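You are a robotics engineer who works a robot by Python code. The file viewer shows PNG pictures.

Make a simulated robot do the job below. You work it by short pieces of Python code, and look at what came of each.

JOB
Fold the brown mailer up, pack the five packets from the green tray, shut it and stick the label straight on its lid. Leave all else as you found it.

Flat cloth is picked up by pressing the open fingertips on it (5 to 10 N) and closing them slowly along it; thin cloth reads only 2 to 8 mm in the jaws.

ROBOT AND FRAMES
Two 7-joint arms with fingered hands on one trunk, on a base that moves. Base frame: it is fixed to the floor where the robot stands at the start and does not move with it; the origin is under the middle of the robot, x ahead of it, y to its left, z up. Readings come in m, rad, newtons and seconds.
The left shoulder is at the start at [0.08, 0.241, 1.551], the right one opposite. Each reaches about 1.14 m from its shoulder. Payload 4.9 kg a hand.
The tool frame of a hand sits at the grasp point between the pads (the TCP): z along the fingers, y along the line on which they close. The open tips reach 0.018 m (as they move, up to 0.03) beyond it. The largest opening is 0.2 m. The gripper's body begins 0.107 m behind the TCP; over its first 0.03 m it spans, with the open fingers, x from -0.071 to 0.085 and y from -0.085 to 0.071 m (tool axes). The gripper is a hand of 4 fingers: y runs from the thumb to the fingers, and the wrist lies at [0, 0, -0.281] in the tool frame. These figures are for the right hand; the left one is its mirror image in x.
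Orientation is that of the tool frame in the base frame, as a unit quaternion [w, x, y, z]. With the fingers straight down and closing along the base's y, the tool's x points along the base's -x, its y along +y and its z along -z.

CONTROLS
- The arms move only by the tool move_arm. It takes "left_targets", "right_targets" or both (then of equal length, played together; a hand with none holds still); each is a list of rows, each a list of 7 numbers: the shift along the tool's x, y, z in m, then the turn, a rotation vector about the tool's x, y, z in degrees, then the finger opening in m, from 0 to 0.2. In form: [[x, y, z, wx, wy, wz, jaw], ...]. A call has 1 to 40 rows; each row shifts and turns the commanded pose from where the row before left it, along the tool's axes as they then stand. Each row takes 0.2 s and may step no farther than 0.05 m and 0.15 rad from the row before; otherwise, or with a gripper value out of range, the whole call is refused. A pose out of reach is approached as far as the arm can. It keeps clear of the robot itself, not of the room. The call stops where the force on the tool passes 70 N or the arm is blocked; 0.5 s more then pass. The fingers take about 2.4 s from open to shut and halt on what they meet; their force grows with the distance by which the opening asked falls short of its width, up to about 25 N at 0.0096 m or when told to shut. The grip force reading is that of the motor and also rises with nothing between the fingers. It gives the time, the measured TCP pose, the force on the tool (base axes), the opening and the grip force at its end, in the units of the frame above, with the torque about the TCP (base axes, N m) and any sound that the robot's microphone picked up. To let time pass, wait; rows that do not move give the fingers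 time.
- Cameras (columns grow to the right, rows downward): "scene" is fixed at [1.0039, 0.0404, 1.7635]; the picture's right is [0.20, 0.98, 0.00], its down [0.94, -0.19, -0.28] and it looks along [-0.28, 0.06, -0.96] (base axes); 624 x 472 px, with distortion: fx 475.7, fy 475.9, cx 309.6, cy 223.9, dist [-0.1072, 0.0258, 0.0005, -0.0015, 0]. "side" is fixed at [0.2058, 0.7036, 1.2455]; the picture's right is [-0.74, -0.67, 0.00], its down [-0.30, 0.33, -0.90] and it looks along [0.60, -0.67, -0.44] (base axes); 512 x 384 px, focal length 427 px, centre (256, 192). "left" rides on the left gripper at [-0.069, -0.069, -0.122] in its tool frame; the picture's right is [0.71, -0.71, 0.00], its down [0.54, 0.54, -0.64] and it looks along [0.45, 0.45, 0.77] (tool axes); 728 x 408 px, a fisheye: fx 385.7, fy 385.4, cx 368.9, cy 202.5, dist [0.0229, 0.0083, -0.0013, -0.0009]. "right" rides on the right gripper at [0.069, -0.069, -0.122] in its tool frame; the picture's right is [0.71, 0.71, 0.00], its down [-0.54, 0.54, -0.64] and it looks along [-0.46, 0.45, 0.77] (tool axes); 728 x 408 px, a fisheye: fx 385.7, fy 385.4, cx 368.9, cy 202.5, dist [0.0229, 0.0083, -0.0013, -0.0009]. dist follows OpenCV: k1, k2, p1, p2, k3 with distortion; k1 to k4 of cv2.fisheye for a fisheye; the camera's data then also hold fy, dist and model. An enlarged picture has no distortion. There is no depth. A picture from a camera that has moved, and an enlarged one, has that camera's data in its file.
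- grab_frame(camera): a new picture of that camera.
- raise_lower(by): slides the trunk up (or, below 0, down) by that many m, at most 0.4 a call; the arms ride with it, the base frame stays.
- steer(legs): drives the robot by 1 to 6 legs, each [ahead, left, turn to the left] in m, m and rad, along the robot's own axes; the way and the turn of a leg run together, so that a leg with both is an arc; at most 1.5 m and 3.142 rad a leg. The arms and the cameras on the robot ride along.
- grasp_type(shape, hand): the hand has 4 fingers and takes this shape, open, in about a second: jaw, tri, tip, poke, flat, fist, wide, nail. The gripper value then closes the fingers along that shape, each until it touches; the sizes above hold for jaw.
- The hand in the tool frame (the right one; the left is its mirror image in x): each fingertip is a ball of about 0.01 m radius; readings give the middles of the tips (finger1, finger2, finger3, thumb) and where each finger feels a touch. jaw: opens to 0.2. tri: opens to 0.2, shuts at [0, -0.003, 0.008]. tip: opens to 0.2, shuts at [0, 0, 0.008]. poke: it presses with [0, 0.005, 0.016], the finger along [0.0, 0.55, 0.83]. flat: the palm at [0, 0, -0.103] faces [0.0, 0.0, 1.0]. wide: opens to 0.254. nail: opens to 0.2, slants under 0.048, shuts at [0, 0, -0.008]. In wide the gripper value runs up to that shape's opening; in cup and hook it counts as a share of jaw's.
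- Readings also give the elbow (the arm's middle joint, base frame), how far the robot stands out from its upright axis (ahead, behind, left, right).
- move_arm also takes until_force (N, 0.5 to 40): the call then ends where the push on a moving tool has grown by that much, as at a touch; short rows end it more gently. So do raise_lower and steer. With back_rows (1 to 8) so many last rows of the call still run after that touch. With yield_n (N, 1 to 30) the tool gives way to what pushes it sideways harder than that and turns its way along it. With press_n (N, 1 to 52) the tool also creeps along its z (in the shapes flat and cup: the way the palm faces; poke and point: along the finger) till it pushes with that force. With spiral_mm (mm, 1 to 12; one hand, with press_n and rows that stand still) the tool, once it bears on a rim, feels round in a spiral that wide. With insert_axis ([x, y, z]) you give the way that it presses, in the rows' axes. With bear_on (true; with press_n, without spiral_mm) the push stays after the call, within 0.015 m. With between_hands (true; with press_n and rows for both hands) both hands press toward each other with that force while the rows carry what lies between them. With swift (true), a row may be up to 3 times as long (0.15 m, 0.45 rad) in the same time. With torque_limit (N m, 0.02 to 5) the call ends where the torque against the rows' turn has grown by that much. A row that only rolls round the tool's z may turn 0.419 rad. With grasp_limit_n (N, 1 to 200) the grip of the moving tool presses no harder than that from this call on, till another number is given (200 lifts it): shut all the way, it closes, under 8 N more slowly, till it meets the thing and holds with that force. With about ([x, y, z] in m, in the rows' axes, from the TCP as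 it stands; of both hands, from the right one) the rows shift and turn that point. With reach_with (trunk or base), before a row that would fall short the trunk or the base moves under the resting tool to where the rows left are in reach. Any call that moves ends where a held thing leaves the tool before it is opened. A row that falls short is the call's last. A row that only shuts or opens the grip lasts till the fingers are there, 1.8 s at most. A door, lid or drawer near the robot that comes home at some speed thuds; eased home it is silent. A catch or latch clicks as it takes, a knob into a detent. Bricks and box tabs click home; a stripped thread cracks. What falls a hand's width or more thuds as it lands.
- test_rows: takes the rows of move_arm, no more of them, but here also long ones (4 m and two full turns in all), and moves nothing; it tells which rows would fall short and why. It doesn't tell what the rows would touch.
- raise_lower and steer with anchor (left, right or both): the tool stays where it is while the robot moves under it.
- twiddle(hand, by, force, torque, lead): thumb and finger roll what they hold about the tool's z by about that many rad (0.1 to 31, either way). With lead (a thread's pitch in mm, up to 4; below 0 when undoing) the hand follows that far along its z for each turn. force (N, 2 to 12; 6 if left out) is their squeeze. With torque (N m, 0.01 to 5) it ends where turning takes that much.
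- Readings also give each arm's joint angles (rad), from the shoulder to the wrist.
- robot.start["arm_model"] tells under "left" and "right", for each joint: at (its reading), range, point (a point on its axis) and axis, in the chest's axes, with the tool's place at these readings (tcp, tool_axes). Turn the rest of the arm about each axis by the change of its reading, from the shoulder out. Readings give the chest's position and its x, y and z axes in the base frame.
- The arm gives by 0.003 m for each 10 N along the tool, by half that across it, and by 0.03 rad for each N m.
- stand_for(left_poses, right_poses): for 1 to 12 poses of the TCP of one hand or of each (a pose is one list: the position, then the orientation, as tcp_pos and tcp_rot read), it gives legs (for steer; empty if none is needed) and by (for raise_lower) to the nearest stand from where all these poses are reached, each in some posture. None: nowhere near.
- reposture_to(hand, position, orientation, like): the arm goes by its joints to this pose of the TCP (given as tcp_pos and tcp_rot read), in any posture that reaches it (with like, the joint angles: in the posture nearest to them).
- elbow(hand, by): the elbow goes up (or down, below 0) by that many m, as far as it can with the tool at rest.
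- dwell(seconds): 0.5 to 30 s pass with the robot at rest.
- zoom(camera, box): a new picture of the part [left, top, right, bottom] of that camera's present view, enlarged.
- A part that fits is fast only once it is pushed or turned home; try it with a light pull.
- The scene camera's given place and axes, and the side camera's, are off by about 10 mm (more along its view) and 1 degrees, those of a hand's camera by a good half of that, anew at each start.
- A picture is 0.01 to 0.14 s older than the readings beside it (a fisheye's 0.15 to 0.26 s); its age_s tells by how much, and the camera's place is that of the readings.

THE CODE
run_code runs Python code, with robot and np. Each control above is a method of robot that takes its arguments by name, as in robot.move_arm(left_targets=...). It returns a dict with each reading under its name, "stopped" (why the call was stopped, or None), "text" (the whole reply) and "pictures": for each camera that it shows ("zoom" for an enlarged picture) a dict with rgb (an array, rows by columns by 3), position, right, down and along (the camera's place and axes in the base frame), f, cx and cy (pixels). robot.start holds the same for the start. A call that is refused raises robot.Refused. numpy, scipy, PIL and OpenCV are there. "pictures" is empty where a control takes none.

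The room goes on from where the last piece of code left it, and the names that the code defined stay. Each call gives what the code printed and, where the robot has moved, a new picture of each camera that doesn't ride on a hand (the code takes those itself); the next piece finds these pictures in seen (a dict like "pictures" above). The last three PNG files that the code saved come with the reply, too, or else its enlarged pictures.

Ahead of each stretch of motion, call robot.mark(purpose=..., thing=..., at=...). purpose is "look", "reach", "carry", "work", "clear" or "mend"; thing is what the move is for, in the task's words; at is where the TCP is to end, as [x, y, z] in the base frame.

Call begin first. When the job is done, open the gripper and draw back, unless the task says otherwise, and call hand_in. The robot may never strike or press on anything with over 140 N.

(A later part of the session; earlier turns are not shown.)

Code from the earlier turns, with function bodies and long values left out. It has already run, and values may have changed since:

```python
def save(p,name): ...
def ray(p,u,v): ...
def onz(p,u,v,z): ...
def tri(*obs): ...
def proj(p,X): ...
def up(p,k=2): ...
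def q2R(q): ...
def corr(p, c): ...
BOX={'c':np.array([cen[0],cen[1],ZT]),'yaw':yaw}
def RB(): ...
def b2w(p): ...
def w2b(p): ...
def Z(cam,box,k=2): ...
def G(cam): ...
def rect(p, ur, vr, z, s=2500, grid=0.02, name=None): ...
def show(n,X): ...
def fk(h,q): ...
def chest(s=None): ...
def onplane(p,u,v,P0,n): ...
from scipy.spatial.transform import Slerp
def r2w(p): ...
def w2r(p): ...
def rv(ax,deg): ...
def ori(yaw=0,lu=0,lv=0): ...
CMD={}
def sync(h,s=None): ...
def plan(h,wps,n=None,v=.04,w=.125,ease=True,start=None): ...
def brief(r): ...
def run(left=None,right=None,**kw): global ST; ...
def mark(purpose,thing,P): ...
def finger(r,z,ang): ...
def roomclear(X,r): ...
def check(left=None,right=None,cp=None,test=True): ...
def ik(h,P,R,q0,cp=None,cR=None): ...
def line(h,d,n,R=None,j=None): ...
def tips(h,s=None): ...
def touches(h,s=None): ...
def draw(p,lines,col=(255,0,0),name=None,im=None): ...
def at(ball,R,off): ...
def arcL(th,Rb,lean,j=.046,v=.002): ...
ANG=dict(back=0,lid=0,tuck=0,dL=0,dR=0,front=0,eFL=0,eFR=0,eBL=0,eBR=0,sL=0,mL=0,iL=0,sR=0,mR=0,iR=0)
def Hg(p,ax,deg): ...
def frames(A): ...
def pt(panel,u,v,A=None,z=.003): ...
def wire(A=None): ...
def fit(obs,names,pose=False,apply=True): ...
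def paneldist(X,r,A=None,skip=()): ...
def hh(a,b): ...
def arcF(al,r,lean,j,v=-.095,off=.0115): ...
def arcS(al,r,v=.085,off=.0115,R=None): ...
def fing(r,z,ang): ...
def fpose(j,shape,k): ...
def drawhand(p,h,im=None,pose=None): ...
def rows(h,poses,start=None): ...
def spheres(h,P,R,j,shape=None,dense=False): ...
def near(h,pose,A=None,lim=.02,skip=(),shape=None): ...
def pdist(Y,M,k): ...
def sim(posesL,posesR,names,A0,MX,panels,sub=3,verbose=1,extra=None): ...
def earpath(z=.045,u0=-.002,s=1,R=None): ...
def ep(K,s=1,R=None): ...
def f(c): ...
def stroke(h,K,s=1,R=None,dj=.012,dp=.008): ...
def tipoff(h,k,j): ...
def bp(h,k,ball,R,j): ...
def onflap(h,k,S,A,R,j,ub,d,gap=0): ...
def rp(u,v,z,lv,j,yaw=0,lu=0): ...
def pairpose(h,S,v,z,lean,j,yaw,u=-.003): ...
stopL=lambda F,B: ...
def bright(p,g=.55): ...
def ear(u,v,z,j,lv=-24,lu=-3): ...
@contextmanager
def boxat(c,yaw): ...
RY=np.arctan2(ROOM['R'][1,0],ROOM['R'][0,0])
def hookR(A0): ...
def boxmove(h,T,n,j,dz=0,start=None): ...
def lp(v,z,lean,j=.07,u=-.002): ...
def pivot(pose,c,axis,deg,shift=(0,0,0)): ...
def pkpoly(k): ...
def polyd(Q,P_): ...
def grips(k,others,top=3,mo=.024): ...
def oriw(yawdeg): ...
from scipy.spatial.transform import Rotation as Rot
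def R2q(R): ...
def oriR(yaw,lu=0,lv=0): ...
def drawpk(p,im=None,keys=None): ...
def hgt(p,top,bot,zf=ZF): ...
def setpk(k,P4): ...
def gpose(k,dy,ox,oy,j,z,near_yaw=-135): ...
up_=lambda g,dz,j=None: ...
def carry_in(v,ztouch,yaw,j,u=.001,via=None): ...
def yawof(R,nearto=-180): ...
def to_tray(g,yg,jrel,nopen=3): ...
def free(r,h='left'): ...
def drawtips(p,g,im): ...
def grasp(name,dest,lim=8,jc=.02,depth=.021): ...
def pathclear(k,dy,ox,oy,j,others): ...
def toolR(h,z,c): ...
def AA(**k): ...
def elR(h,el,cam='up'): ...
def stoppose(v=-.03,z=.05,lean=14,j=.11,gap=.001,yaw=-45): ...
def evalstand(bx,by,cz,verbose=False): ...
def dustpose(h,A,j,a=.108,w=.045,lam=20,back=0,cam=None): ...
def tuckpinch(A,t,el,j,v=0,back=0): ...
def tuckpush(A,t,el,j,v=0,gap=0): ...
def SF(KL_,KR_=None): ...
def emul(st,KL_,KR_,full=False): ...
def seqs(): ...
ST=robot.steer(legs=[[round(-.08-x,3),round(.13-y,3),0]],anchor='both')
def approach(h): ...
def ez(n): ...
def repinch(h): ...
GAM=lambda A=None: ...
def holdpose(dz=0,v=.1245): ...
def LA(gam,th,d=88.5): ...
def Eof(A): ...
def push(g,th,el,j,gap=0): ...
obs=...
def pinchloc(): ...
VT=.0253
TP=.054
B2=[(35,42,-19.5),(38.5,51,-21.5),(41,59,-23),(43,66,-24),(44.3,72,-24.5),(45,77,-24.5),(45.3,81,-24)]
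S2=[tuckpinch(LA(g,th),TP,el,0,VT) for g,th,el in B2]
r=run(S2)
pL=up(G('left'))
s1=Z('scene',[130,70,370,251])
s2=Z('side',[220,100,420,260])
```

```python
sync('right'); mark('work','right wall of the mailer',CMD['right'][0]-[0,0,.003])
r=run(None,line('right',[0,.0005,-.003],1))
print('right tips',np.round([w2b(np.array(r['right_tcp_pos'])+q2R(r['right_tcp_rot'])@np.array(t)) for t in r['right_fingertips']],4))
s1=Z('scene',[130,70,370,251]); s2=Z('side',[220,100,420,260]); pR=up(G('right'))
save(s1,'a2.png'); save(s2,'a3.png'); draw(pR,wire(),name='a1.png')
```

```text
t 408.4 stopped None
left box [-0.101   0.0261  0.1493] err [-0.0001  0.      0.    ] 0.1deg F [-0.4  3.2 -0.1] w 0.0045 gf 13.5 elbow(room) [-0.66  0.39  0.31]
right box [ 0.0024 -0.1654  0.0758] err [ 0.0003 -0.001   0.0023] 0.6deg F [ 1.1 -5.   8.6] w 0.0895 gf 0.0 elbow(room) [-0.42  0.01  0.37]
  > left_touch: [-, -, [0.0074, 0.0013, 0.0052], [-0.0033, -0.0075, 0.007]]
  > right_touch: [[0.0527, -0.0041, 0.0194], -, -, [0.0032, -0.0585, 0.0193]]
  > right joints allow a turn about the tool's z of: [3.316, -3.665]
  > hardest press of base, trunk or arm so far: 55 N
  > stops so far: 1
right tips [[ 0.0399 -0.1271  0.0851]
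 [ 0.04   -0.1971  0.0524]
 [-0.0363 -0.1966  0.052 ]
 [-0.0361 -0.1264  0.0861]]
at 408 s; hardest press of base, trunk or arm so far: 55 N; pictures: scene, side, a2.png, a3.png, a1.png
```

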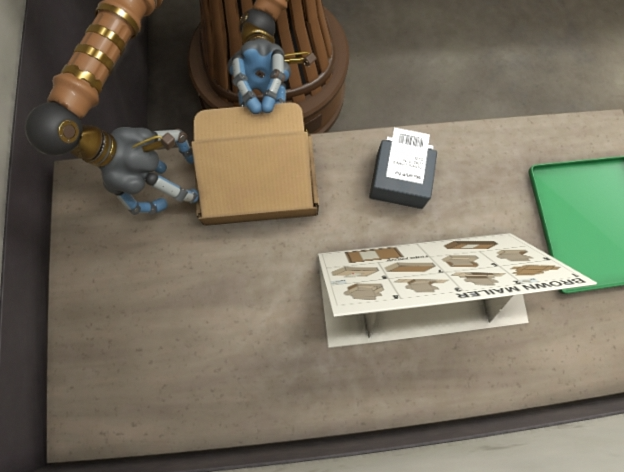

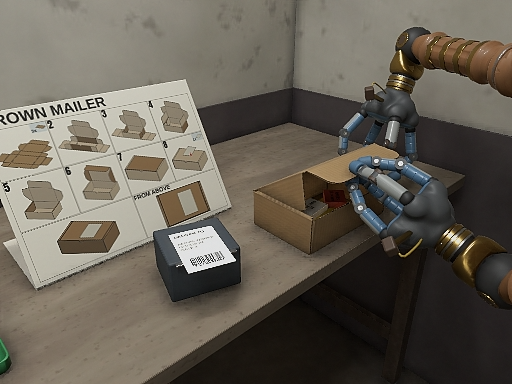

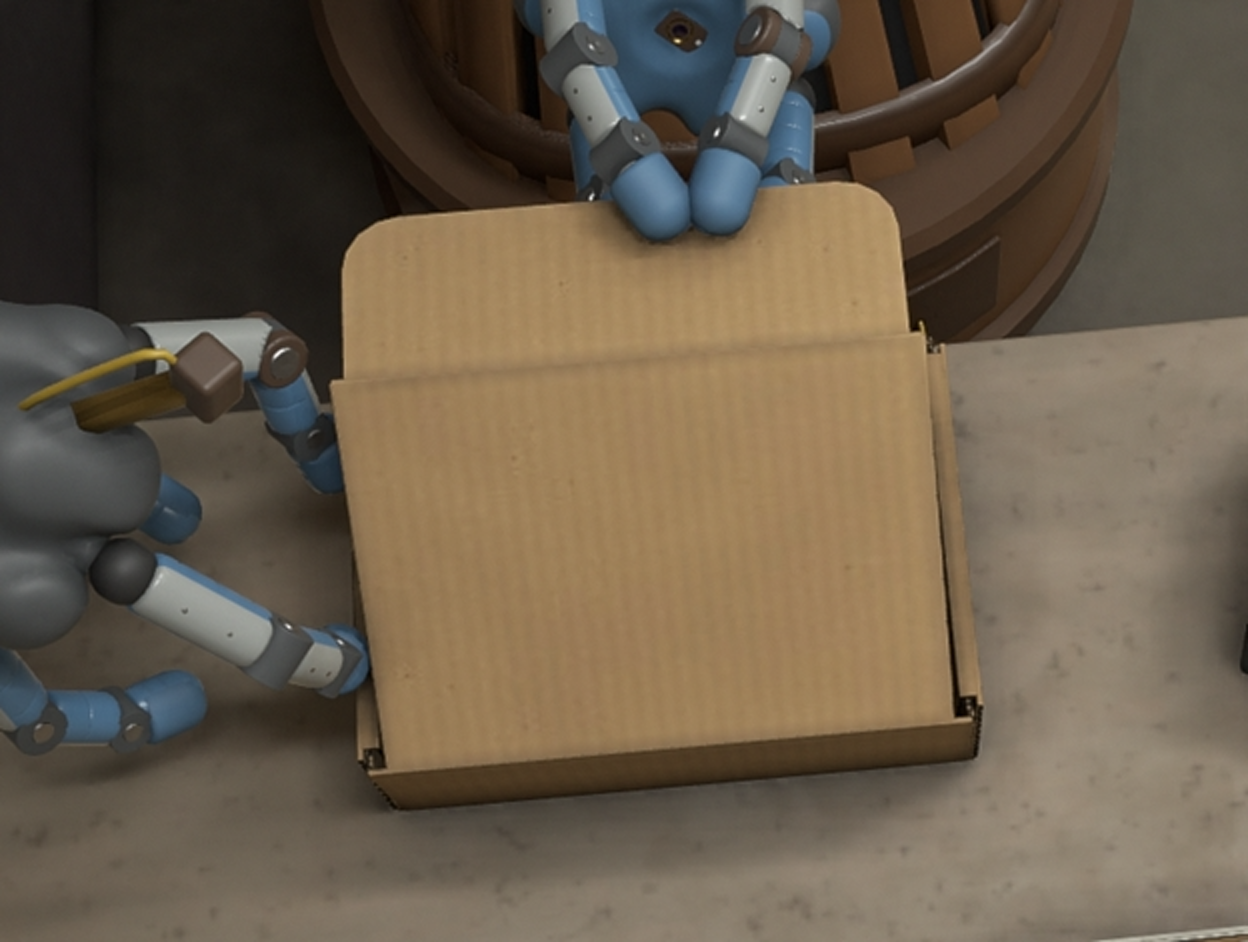

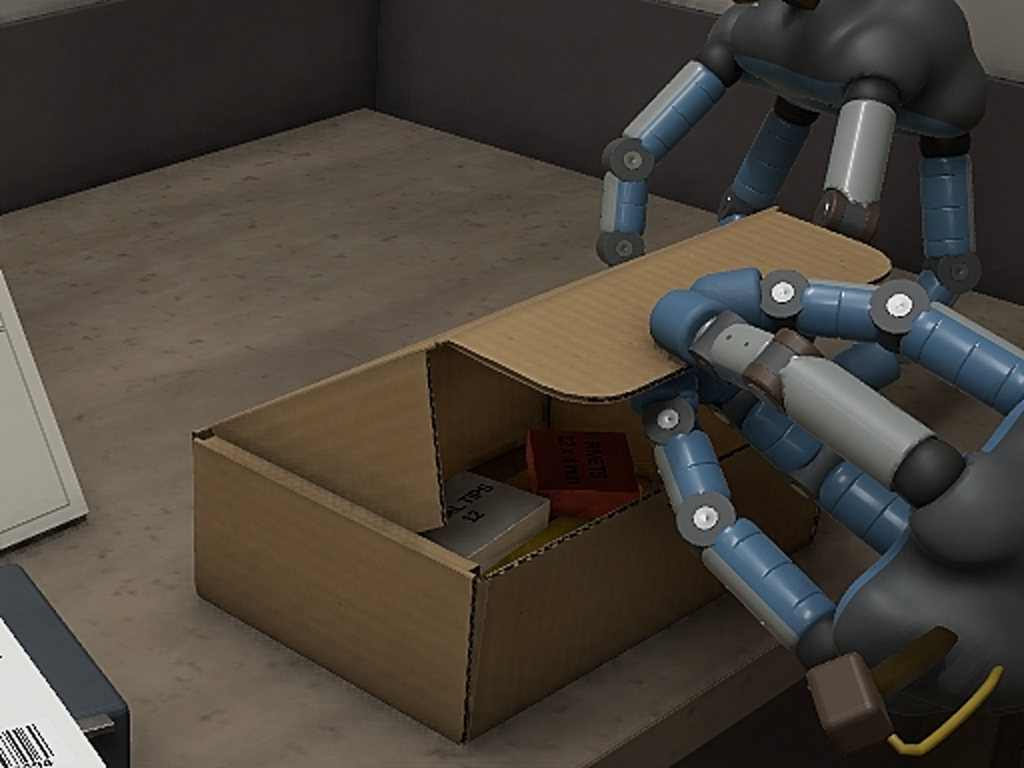

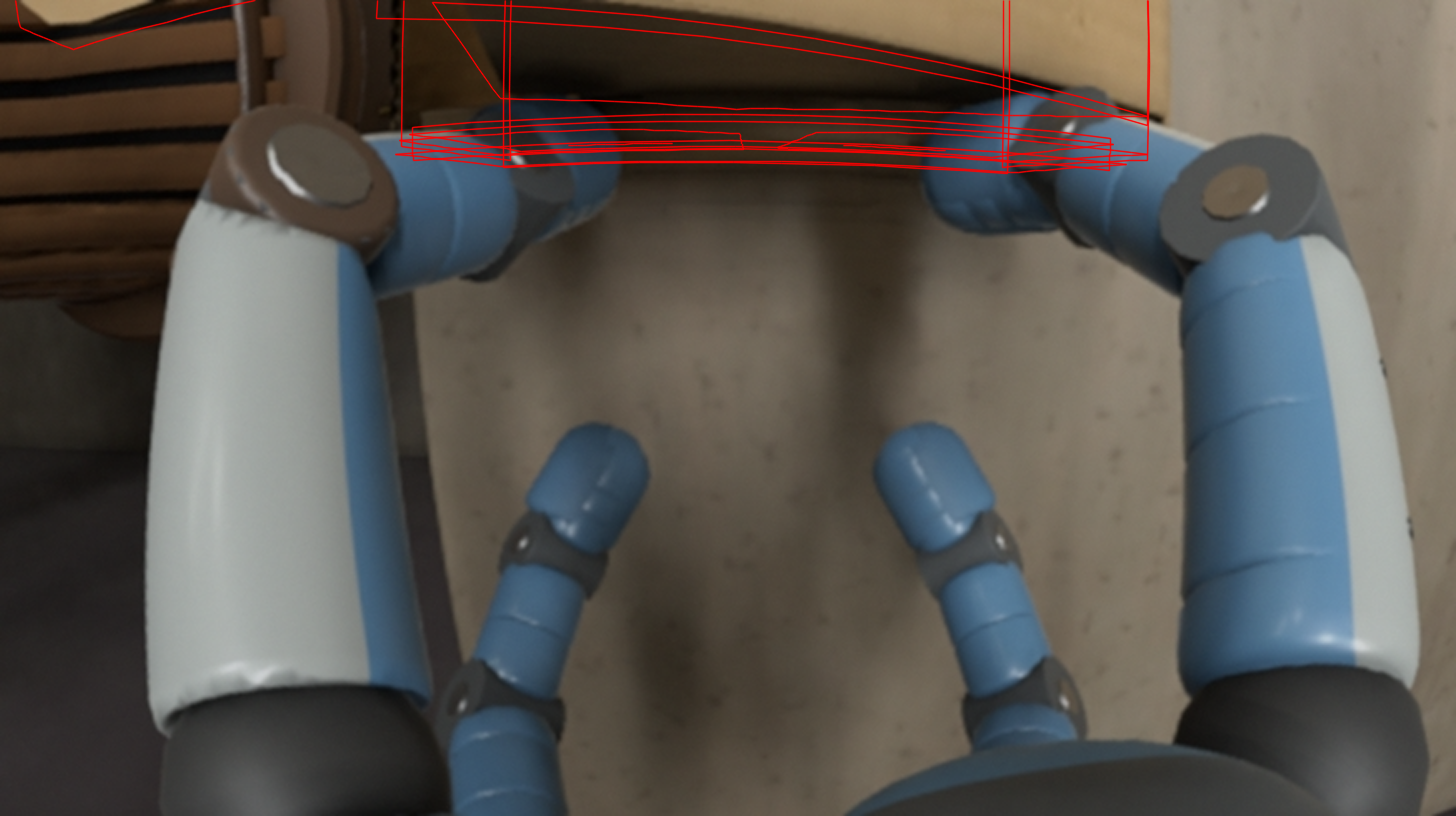

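```python
obs=[(s1,'lid',.301,-.11,331,383),(s1,'lid',.301,.11,921,334),(s1,'base',.078,-.122,398,809),(s1,'base',.078,.122,976,758),(s1,'lid',.151,-.11,386,769),(s1,'lid',.151,.11,954,717),(s1,'tuck',.37,-.086,394,217),(s1,'tuck',.37,.086,845,182),
(s2,'lid',.301,.11,429,350),(s2,'dL',.271,.176,442,526),(s2,'base',-.0775,.1225,463,742),(s2,'base',.0775,.1225,196,594),(s2,'front',-.151,.118,482,578),(s2,'tuck',.37,.086,618,400)]
fit(obs,['back','lid','tuck'],pose=True)
print(w2r(BOX['c']),np.degrees(BOX['yaw']-RY), 'gamma',GAM()); print(pinchloc())
def stop2(gap,v=.0,z=.069,lean=-6,j=.09):
    R=ori(-135,lean,0); T=sorted([RB().T@R@tipoff('right',k,j) for k in range(4)],key=lambda t:t[0]); m=(T[0]+T[1])/2
    return (b2w(np.array([.0995+gap,v,z])-m),R,j)
for gap in(0,.002,.004): print(gap,near('right',stop2(gap),lim=.012),near('right',stop2(gap),LA(45,80),lim=.012))
P0,R0,_=CMD['right']; T=stop2(.006); tb=w2b(T[0]); sl=Slerp([0,1],Rot.from_matrix([R0,T[1]])); b=w2b(P0)
W=[(b2w(b+[.004,-.008,.014]),R0,.09),(b2w([.075,-.165,.105]),sl(.35).as_matrix(),.09),(b2w([tb[0]+.004,-.10,.105]),sl(.8).as_matrix(),.09),(b2w([tb[0]+.008,-.025,tb[2]+.006]),T[1],.09),T]
Rp=plan('right',W)
q=ST['right_joint angles']
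for p in Rp:
    q,e,pts=ik('right',p[0],p[1],q); print(np.round(w2b(p[0]),3),np.round(w2r(pts[3]),2),np.round(q[3],2),near('right',p,lim=.012))
check(None,Rp)
```

```text
{'back': np.float64(83.1), 'lid': np.float64(64.0), 'tuck': np.float64(36.3)} pose [ 1.2  0.3 -0.3] res [ 1. -0.  4.  2. -2. -3.  2. -0.  3.  1. -1.  6.  0.  2.  2.  2.  7. -3.  3. -1. -1.  5. -2. -1. -3. -1.  6. -1.]
[-0.0429  0.1309  0.    ] -1.1128396385823918 gamma 32.92511858602051
[[ 0.0517  0.0329  0.0129]
 [ 0.0515  0.0186  0.0126]
 [ 0.0556  0.0179 -0.005 ]
 [ 0.0565  0.0335 -0.0045]]
0 {'back': (-0.0, 'thd2'), 'lid': (-0.0, 'thd2')} {'back': (-0.0, 'thd2'), 'lid': (-0.0, 'thd2')}
0.002 {'back': (0.002, 'thd2'), 'lid': (0.002, 'thd2')} {'back': (0.002, 'thd2'), 'lid': (0.002, 'thd2')}
0.004 {'back': (0.004, 'thd2'), 'lid': (0.004, 'thd2')} {'back': (0.004, 'thd2'), 'lid': (0.004, 'thd2')}
[ 0.006 -0.173  0.088] [-0.43 -0.03  0.36] 1.26 {'dR': (0.011, 'thtip'), 'sR': (0.011, 'f1tip'), 'mR': (0.011, 'f1tip')}
[ 0.022 -0.171  0.097] [-0.43 -0.05  0.36] 1.26 {'dR': (0.009, 'thtip')}
[ 0.055 -0.167  0.104] [-0.41 -0.06  0.37] 1.19 {'lid': (0.008, 'thd2'), 'dR': (0.005, 'thtip')}
[ 0.09  -0.161  0.105] [-0.38 -0.06  0.39] 1.08 {'lid': (0.0, 'thtip'), 'dR': (0.0, 'thtip')}
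[ 0.126 -0.134  0.105] [-0.35 -0.05  0.42] 0.94 {'lid': (0.01, 'thtip')}
[ 0.147 -0.101  0.105] [-0.33 -0.03  0.44] 0.84 {}
[ 0.152 -0.068  0.099] [-0.32 -0.01  0.45] 0.77 {}
[ 0.152 -0.038  0.091] [-0.32  0.01  0.46] 0.69 {}
[ 0.15  -0.017  0.085] [-0.32  0.02  0.46] 0.65 {}
[0.143 0.    0.081] [-0.32  0.03  0.46] 0.65 {'back': (0.006, 'thd1'), 'lid': (0.006, 'thd1')}
rows 10 {'hands': (0.138, 0)}
  q end {'left': array([-0.84,  0.03, -0.  ,  1.02, -2.35, -1.1 ,  0.07]), 'right': array([-0.15,  0.78, -0.01,  0.65, -0.02, -1.32,  1.07])}
  test: every row is in reach
right fingertips at the last pose, as now bent (base frame): [[0.816, 0.038, 0.856], [0.807, -0.039, 0.856], [0.732, -0.03, 0.848], [0.74, 0.047, 0.847]]
at 408 s; hardest press of base, trunk or arm so far: 55 N; pictures: scene, side
```

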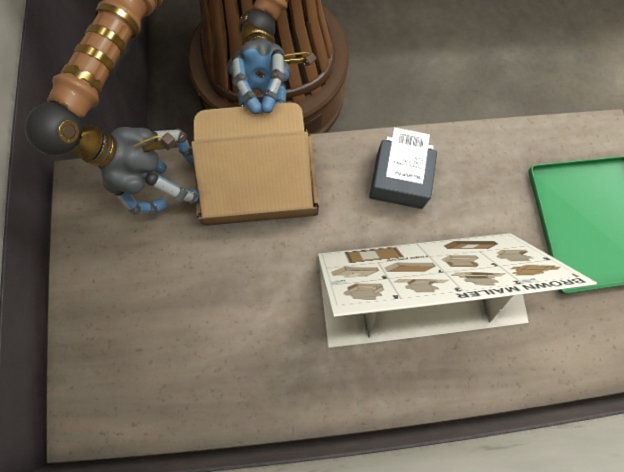

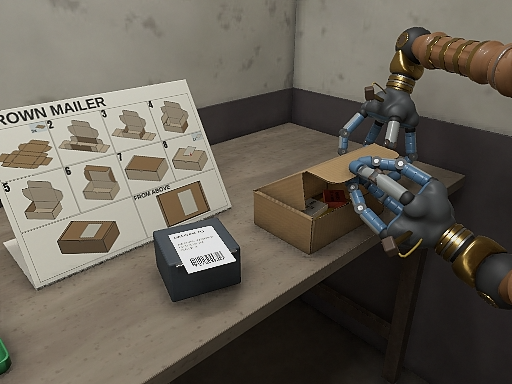

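```python
W=[(b2w(b+[.004,-.012,.014]),R0,.09),(b2w([.085,-.18,.108]),sl(.35).as_matrix(),.09),(b2w([tb[0]+.008,-.11,.108]),sl(.8).as_matrix(),.09),(b2w([tb[0]+.009,-.028,tb[2]+.006]),T[1],.09),T]
Rp=plan('right',W)
for p in Rp: print(np.round(w2b(p[0]),3),near('right',p,lim=.012))
mark('mend','back wall of the mailer',stop2(0)[0])
r=run(None,Rp)
s1=Z('scene',[130,70,370,251]); s2=Z('side',[220,100,420,260]); pR=up(G('right'))
draw(s1,wire(),name='a2.png'); draw(s2,wire(),name='a3.png'); draw(pR,wire(),name='a1.png')
```

```text
[ 0.006 -0.177  0.088] {}
[ 0.021 -0.181  0.097] {}
[ 0.057 -0.182  0.105] {}
[ 0.096 -0.177  0.108] {}
[ 0.132 -0.147  0.108] {}
[ 0.152 -0.109  0.108] {}
[ 0.154 -0.073  0.101] {}
[ 0.154 -0.041  0.091] {}
[ 0.15  -0.018  0.085] {}
[0.143 0.    0.081] {'back': (0.006, 'thd1'), 'lid': (0.006, 'thd1')}
t 410.9 stopped None
left box [-0.1024  0.0249  0.1492] err [-0.0002 -0.0002 -0.0001] 0.3deg F [-0.9 -1.   0.3] w 0.0039 gf 14.0 elbow(room) [-0.66  0.39  0.3 ]
right box [0.1437 0.0011 0.0788] err [ 0.0004  0.0011 -0.0022] 0.6deg F [1.2 0.3 3.3] w 0.0882 gf 0.2 elbow(room) [-0.33  0.08  0.47]
  > left_touch: [-, -, [0.0076, 0.0017, 0.0063], [-0.0032, -0.0074, 0.0071]]
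  > right_touch: [-, -, [-0.0779, -0.0037, -0.0044], -]
  > right joints allow a turn about the tool's z of: [2.269, -4.014]
  > hardest press of base, trunk or arm so far: 55 N
  > stops so far: 1
at 411 s; hardest press of base, trunk or arm so far: 55 N; pictures: scene, side, a2.png, a3.png, a1.png
```

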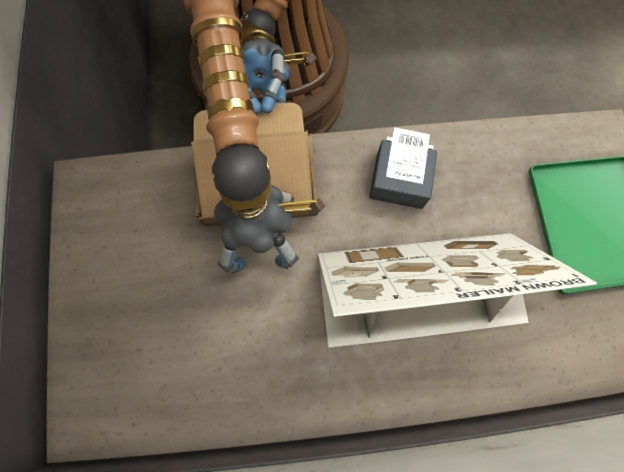

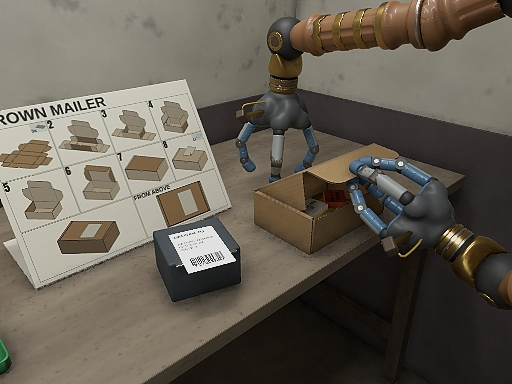

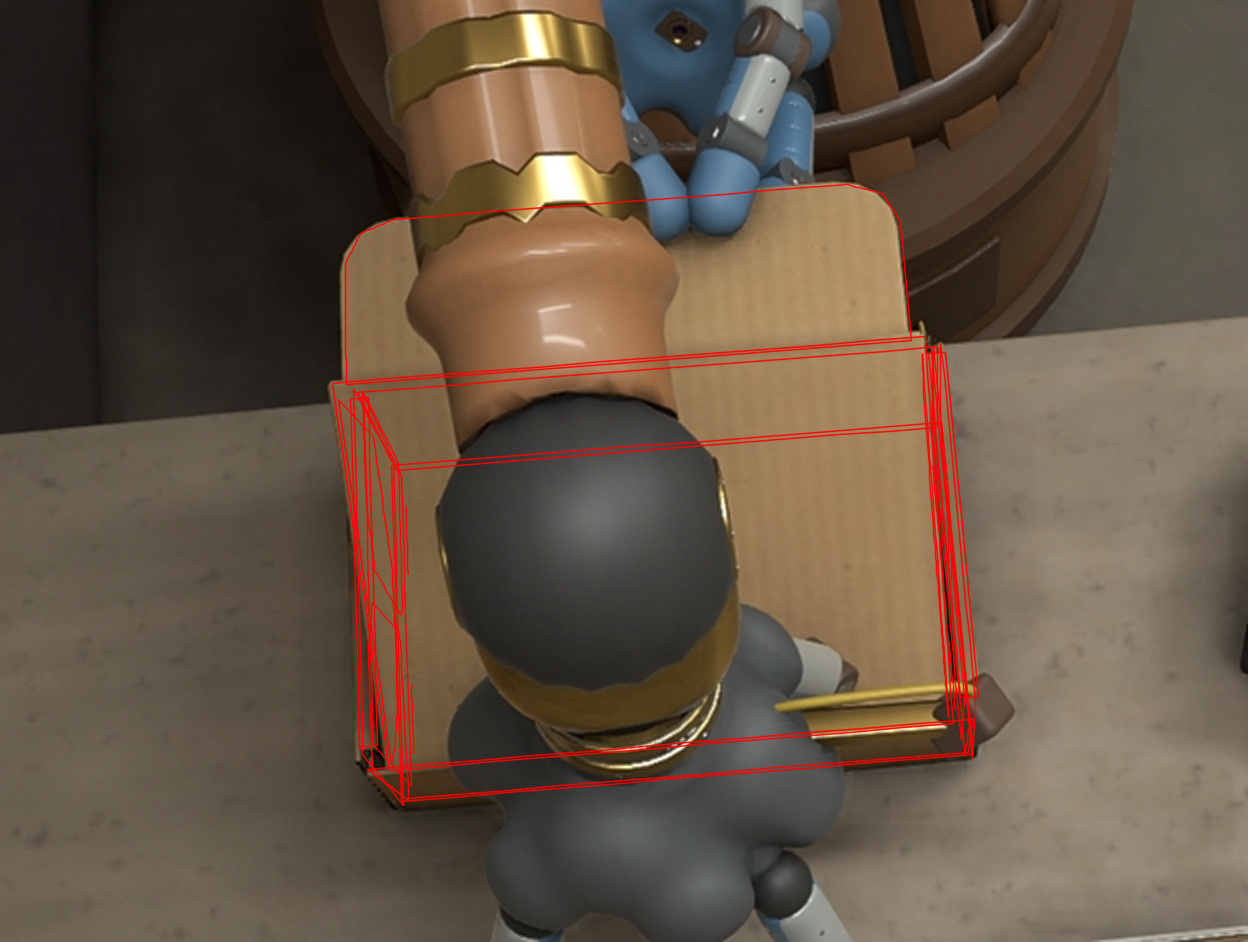

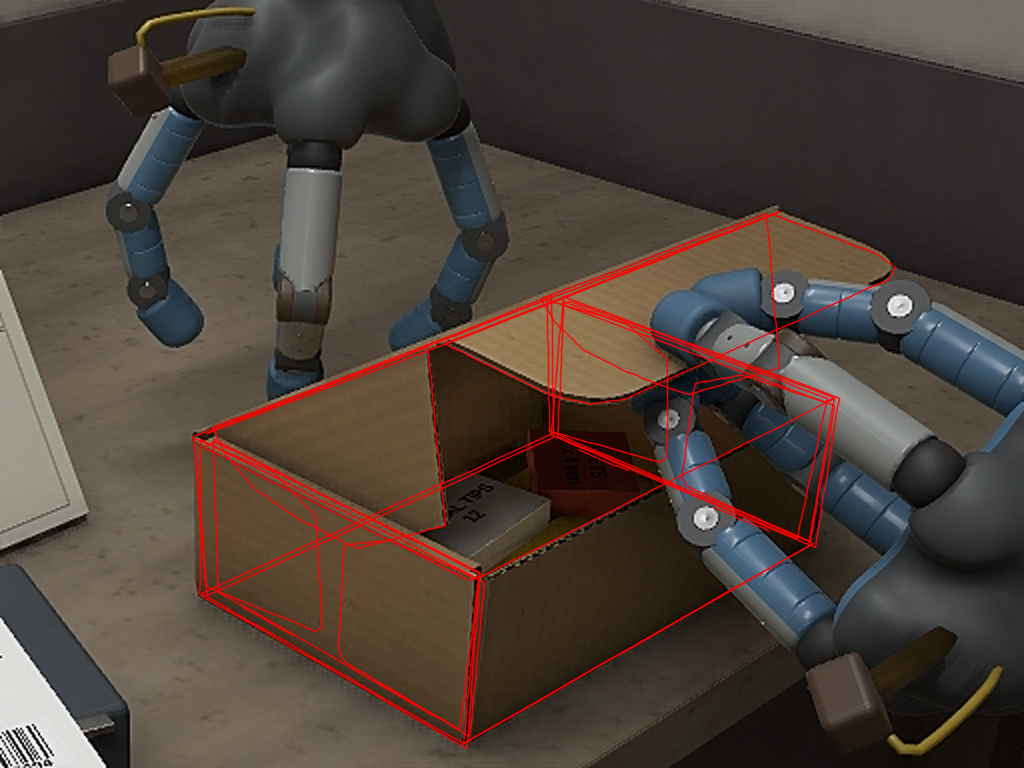

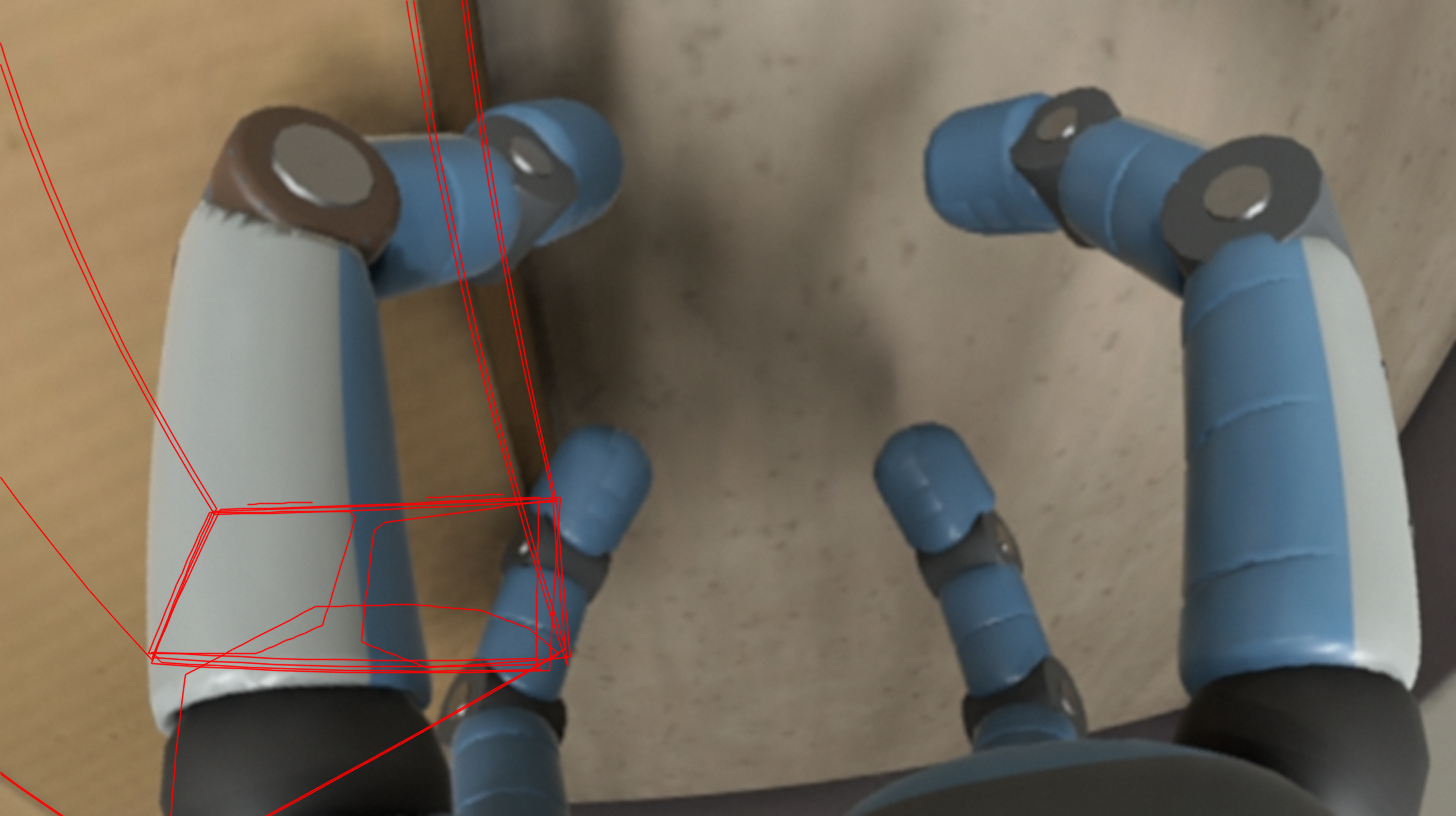

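```python
TP=.0538; VT=.0255
B2=[(35.5,43,-20),(38.5,51,-21.5),(41,59,-23),(42.7,66,-24),(43.7,72,-24.5),(44.3,77,-24.5),(44.5,81,-24)]
S2=[tuckpinch(LA(g,th),TP,el,0,VT) for g,th,el in B2]
print(np.round(w2b(CMD['left'][0]),4),[np.round(w2b(p[0]),4) for p in S2[:2]])
mark('work','tuck of the lid',S2[-1][0])
r=run(S2)
if not r['stopped']: ANG.update(LA(B2[-1][0],B2[-1][1]))
print(pinchloc())
pL=up(G('left')); draw(pL,wire(),name='a1.png')
s1=Z('scene',[130,70,370,251]); draw(s1,wire(),name='a2.png')
s2=Z('side',[220,100,420,260]); draw(s2,wire(),name='a3.png')
```

```text
[-0.1022  0.0251  0.1493] [array([-0.098 ,  0.0255,  0.1533]), array([-0.0923,  0.0255,  0.1548])]
t 412.8 stopped None
left box [-0.0742  0.0274  0.149 ] err [-0.0014  0.0021  0.0032] 1.0deg F [-6.2  1.9  2.5] w 0.0047 gf 13.9 elbow(room) [-0.61  0.35  0.32]
right box [ 0.1449 -0.      0.0803] err [ 0.0015 -0.0002 -0.0007] 0.8deg F [ 4.  -2.4  1.9] w 0.0882 gf 0.1 elbow(room) [-0.33  0.08  0.47]
  > left_touch: [[-0.006, 0.0012, 0.0076], [-0.0012, 0.0058, 0.0084], [0.0061, 0.0018, 0.008], [-0.0037, -0.006, 0.0081]]
  > right_touch: [-, -, [-0.0769, -0.0051, -0.0048], -]
  > left joints allow a turn about the tool's z of: [3.316, -2.793]
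  > hardest press of base, trunk or arm so far: 55 N
  > stops so far: 1
[[ 0.0553  0.0343  0.0055]
 [ 0.0548  0.0208  0.0066]
 [ 0.0528  0.0202 -0.01  ]
 [ 0.0527  0.0353 -0.01  ]]
at 413 s; hardest press of base, trunk or arm so far: 55 N; pictures: scene, side, a1.png, a2.png, a3.png
```

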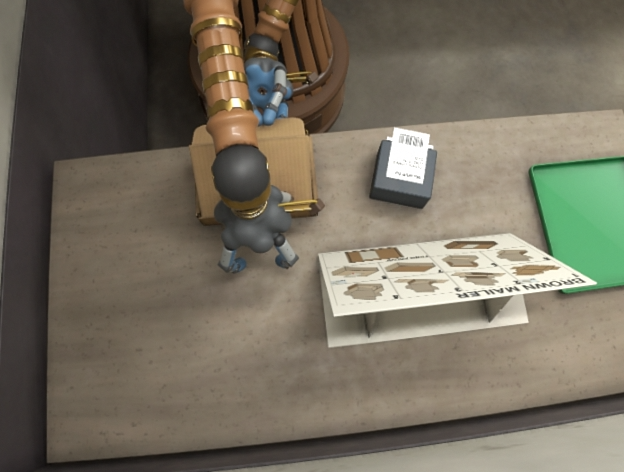

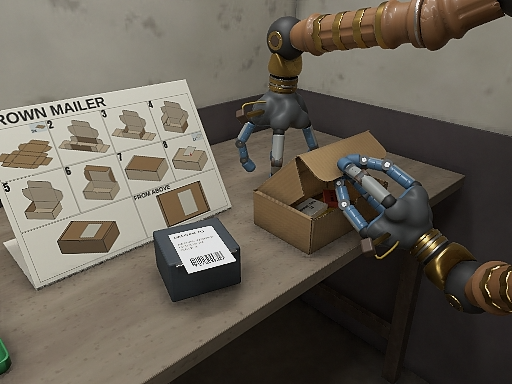

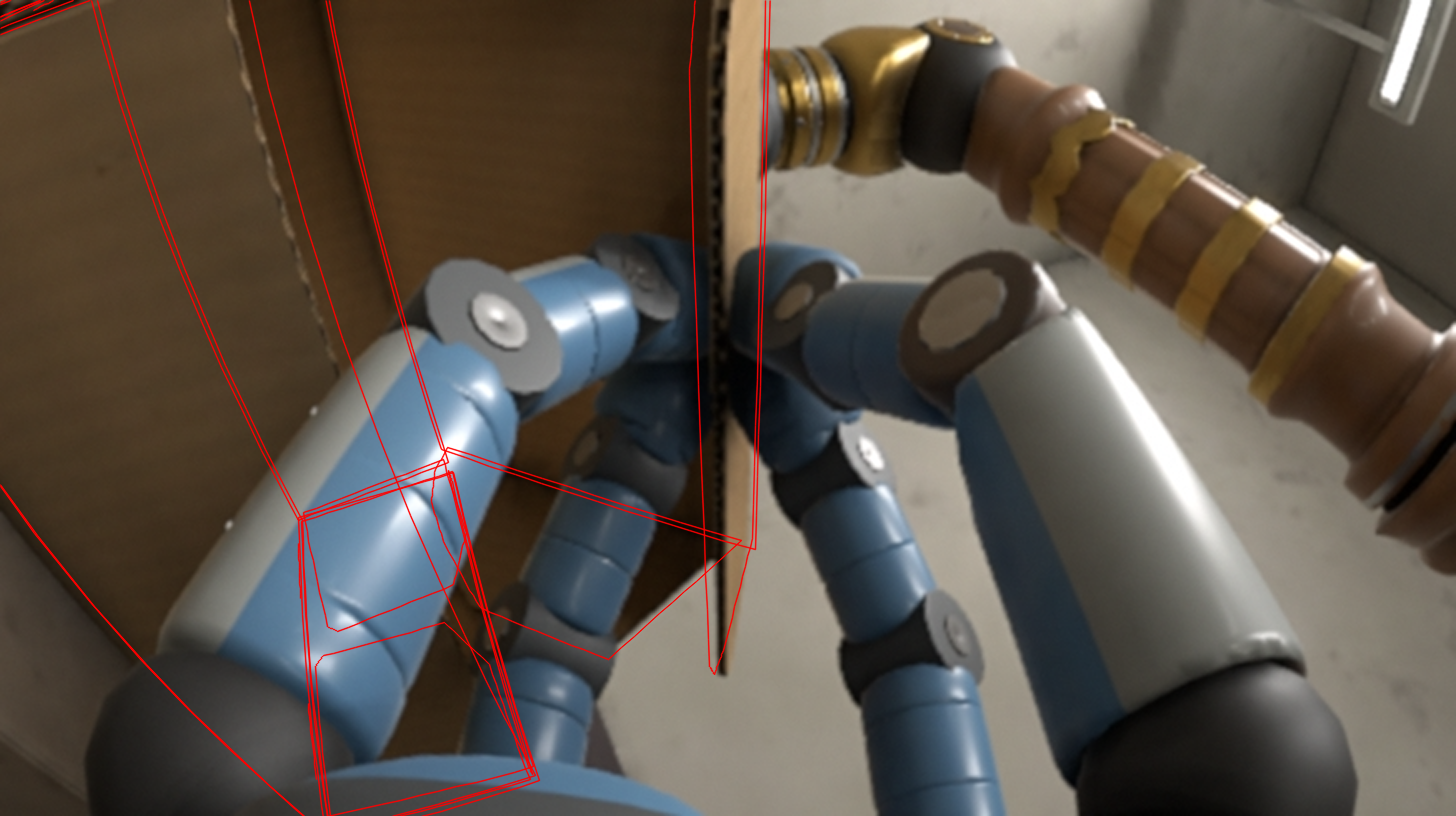

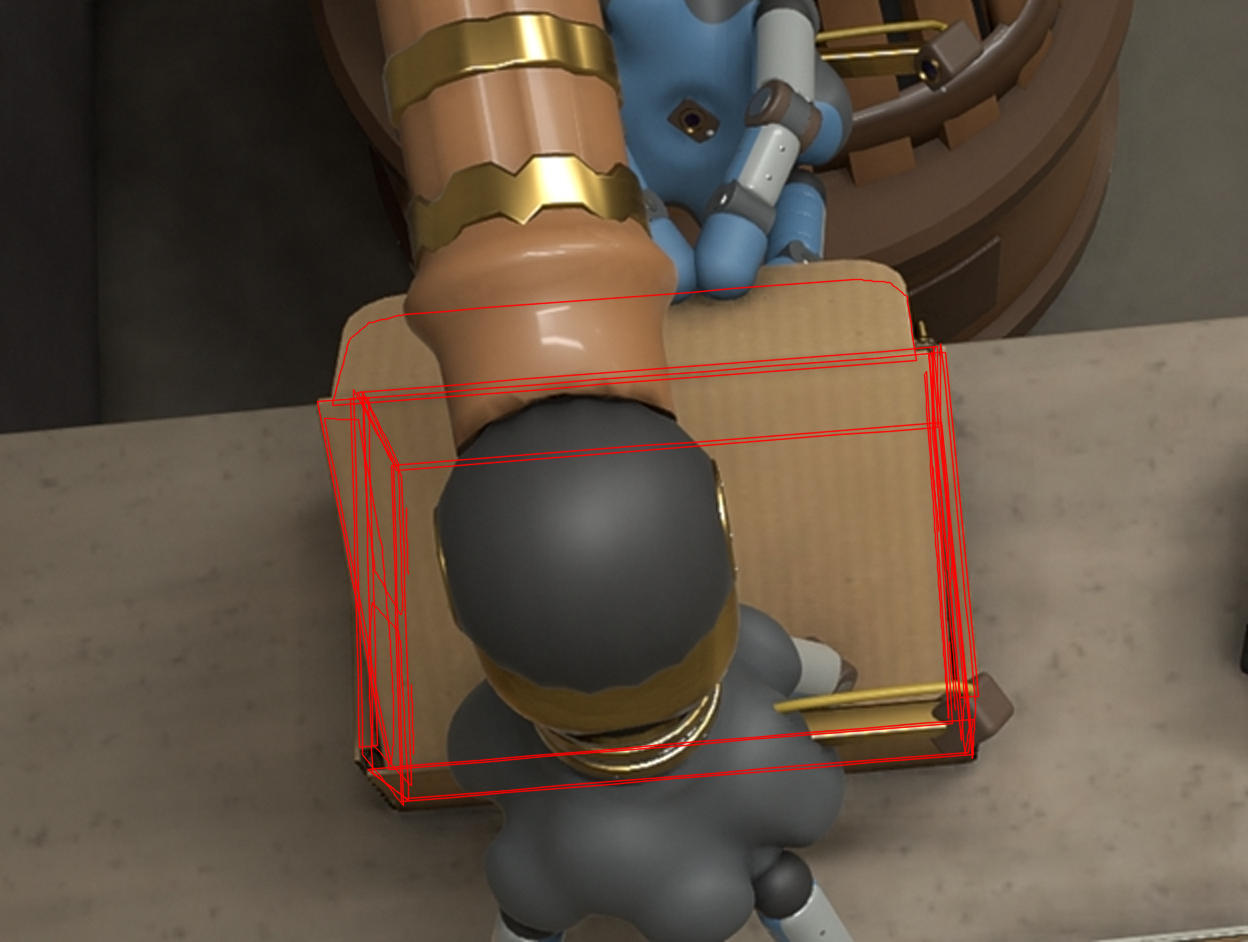

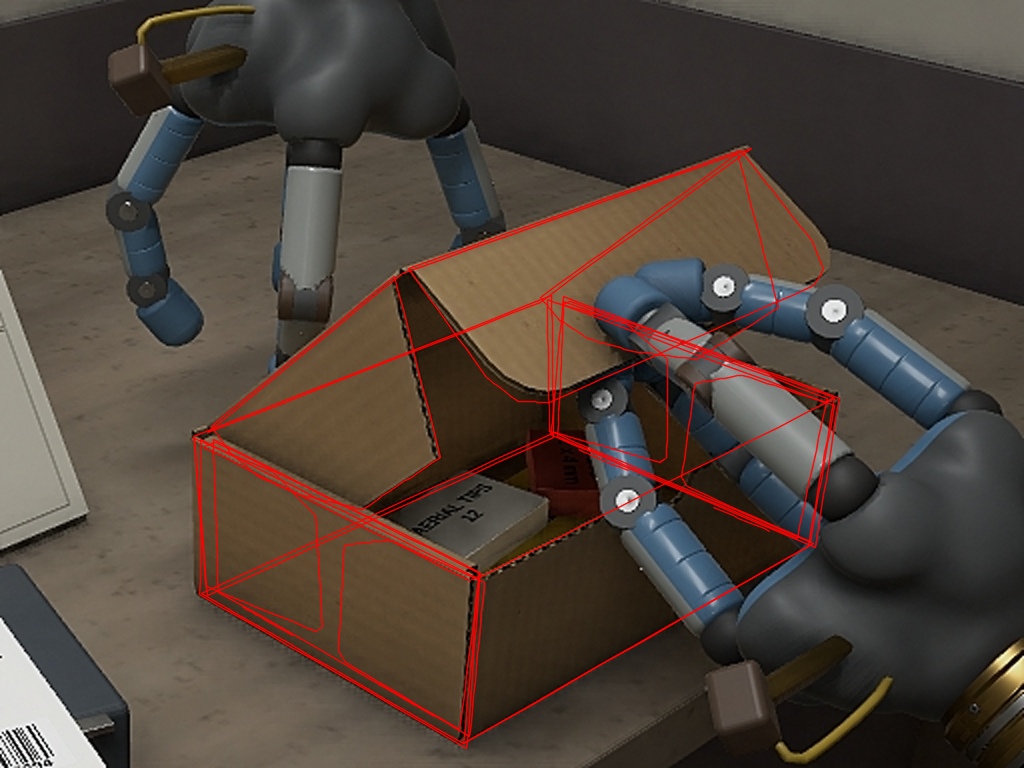

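```python
import inspect
ps=Z('scene',[130,70,370,251]); pd=Z('side',[220,100,420,260]); pl=up(G('left'))
draw(ps,wire(),name='a.png'); save(pd['rgb'],'b.png'); save(pl['rgb'],'c.png')
```

```text
at 413 s; hardest press of base, trunk or arm so far: 55 N; pictures: a.png, b.png, c.png
```

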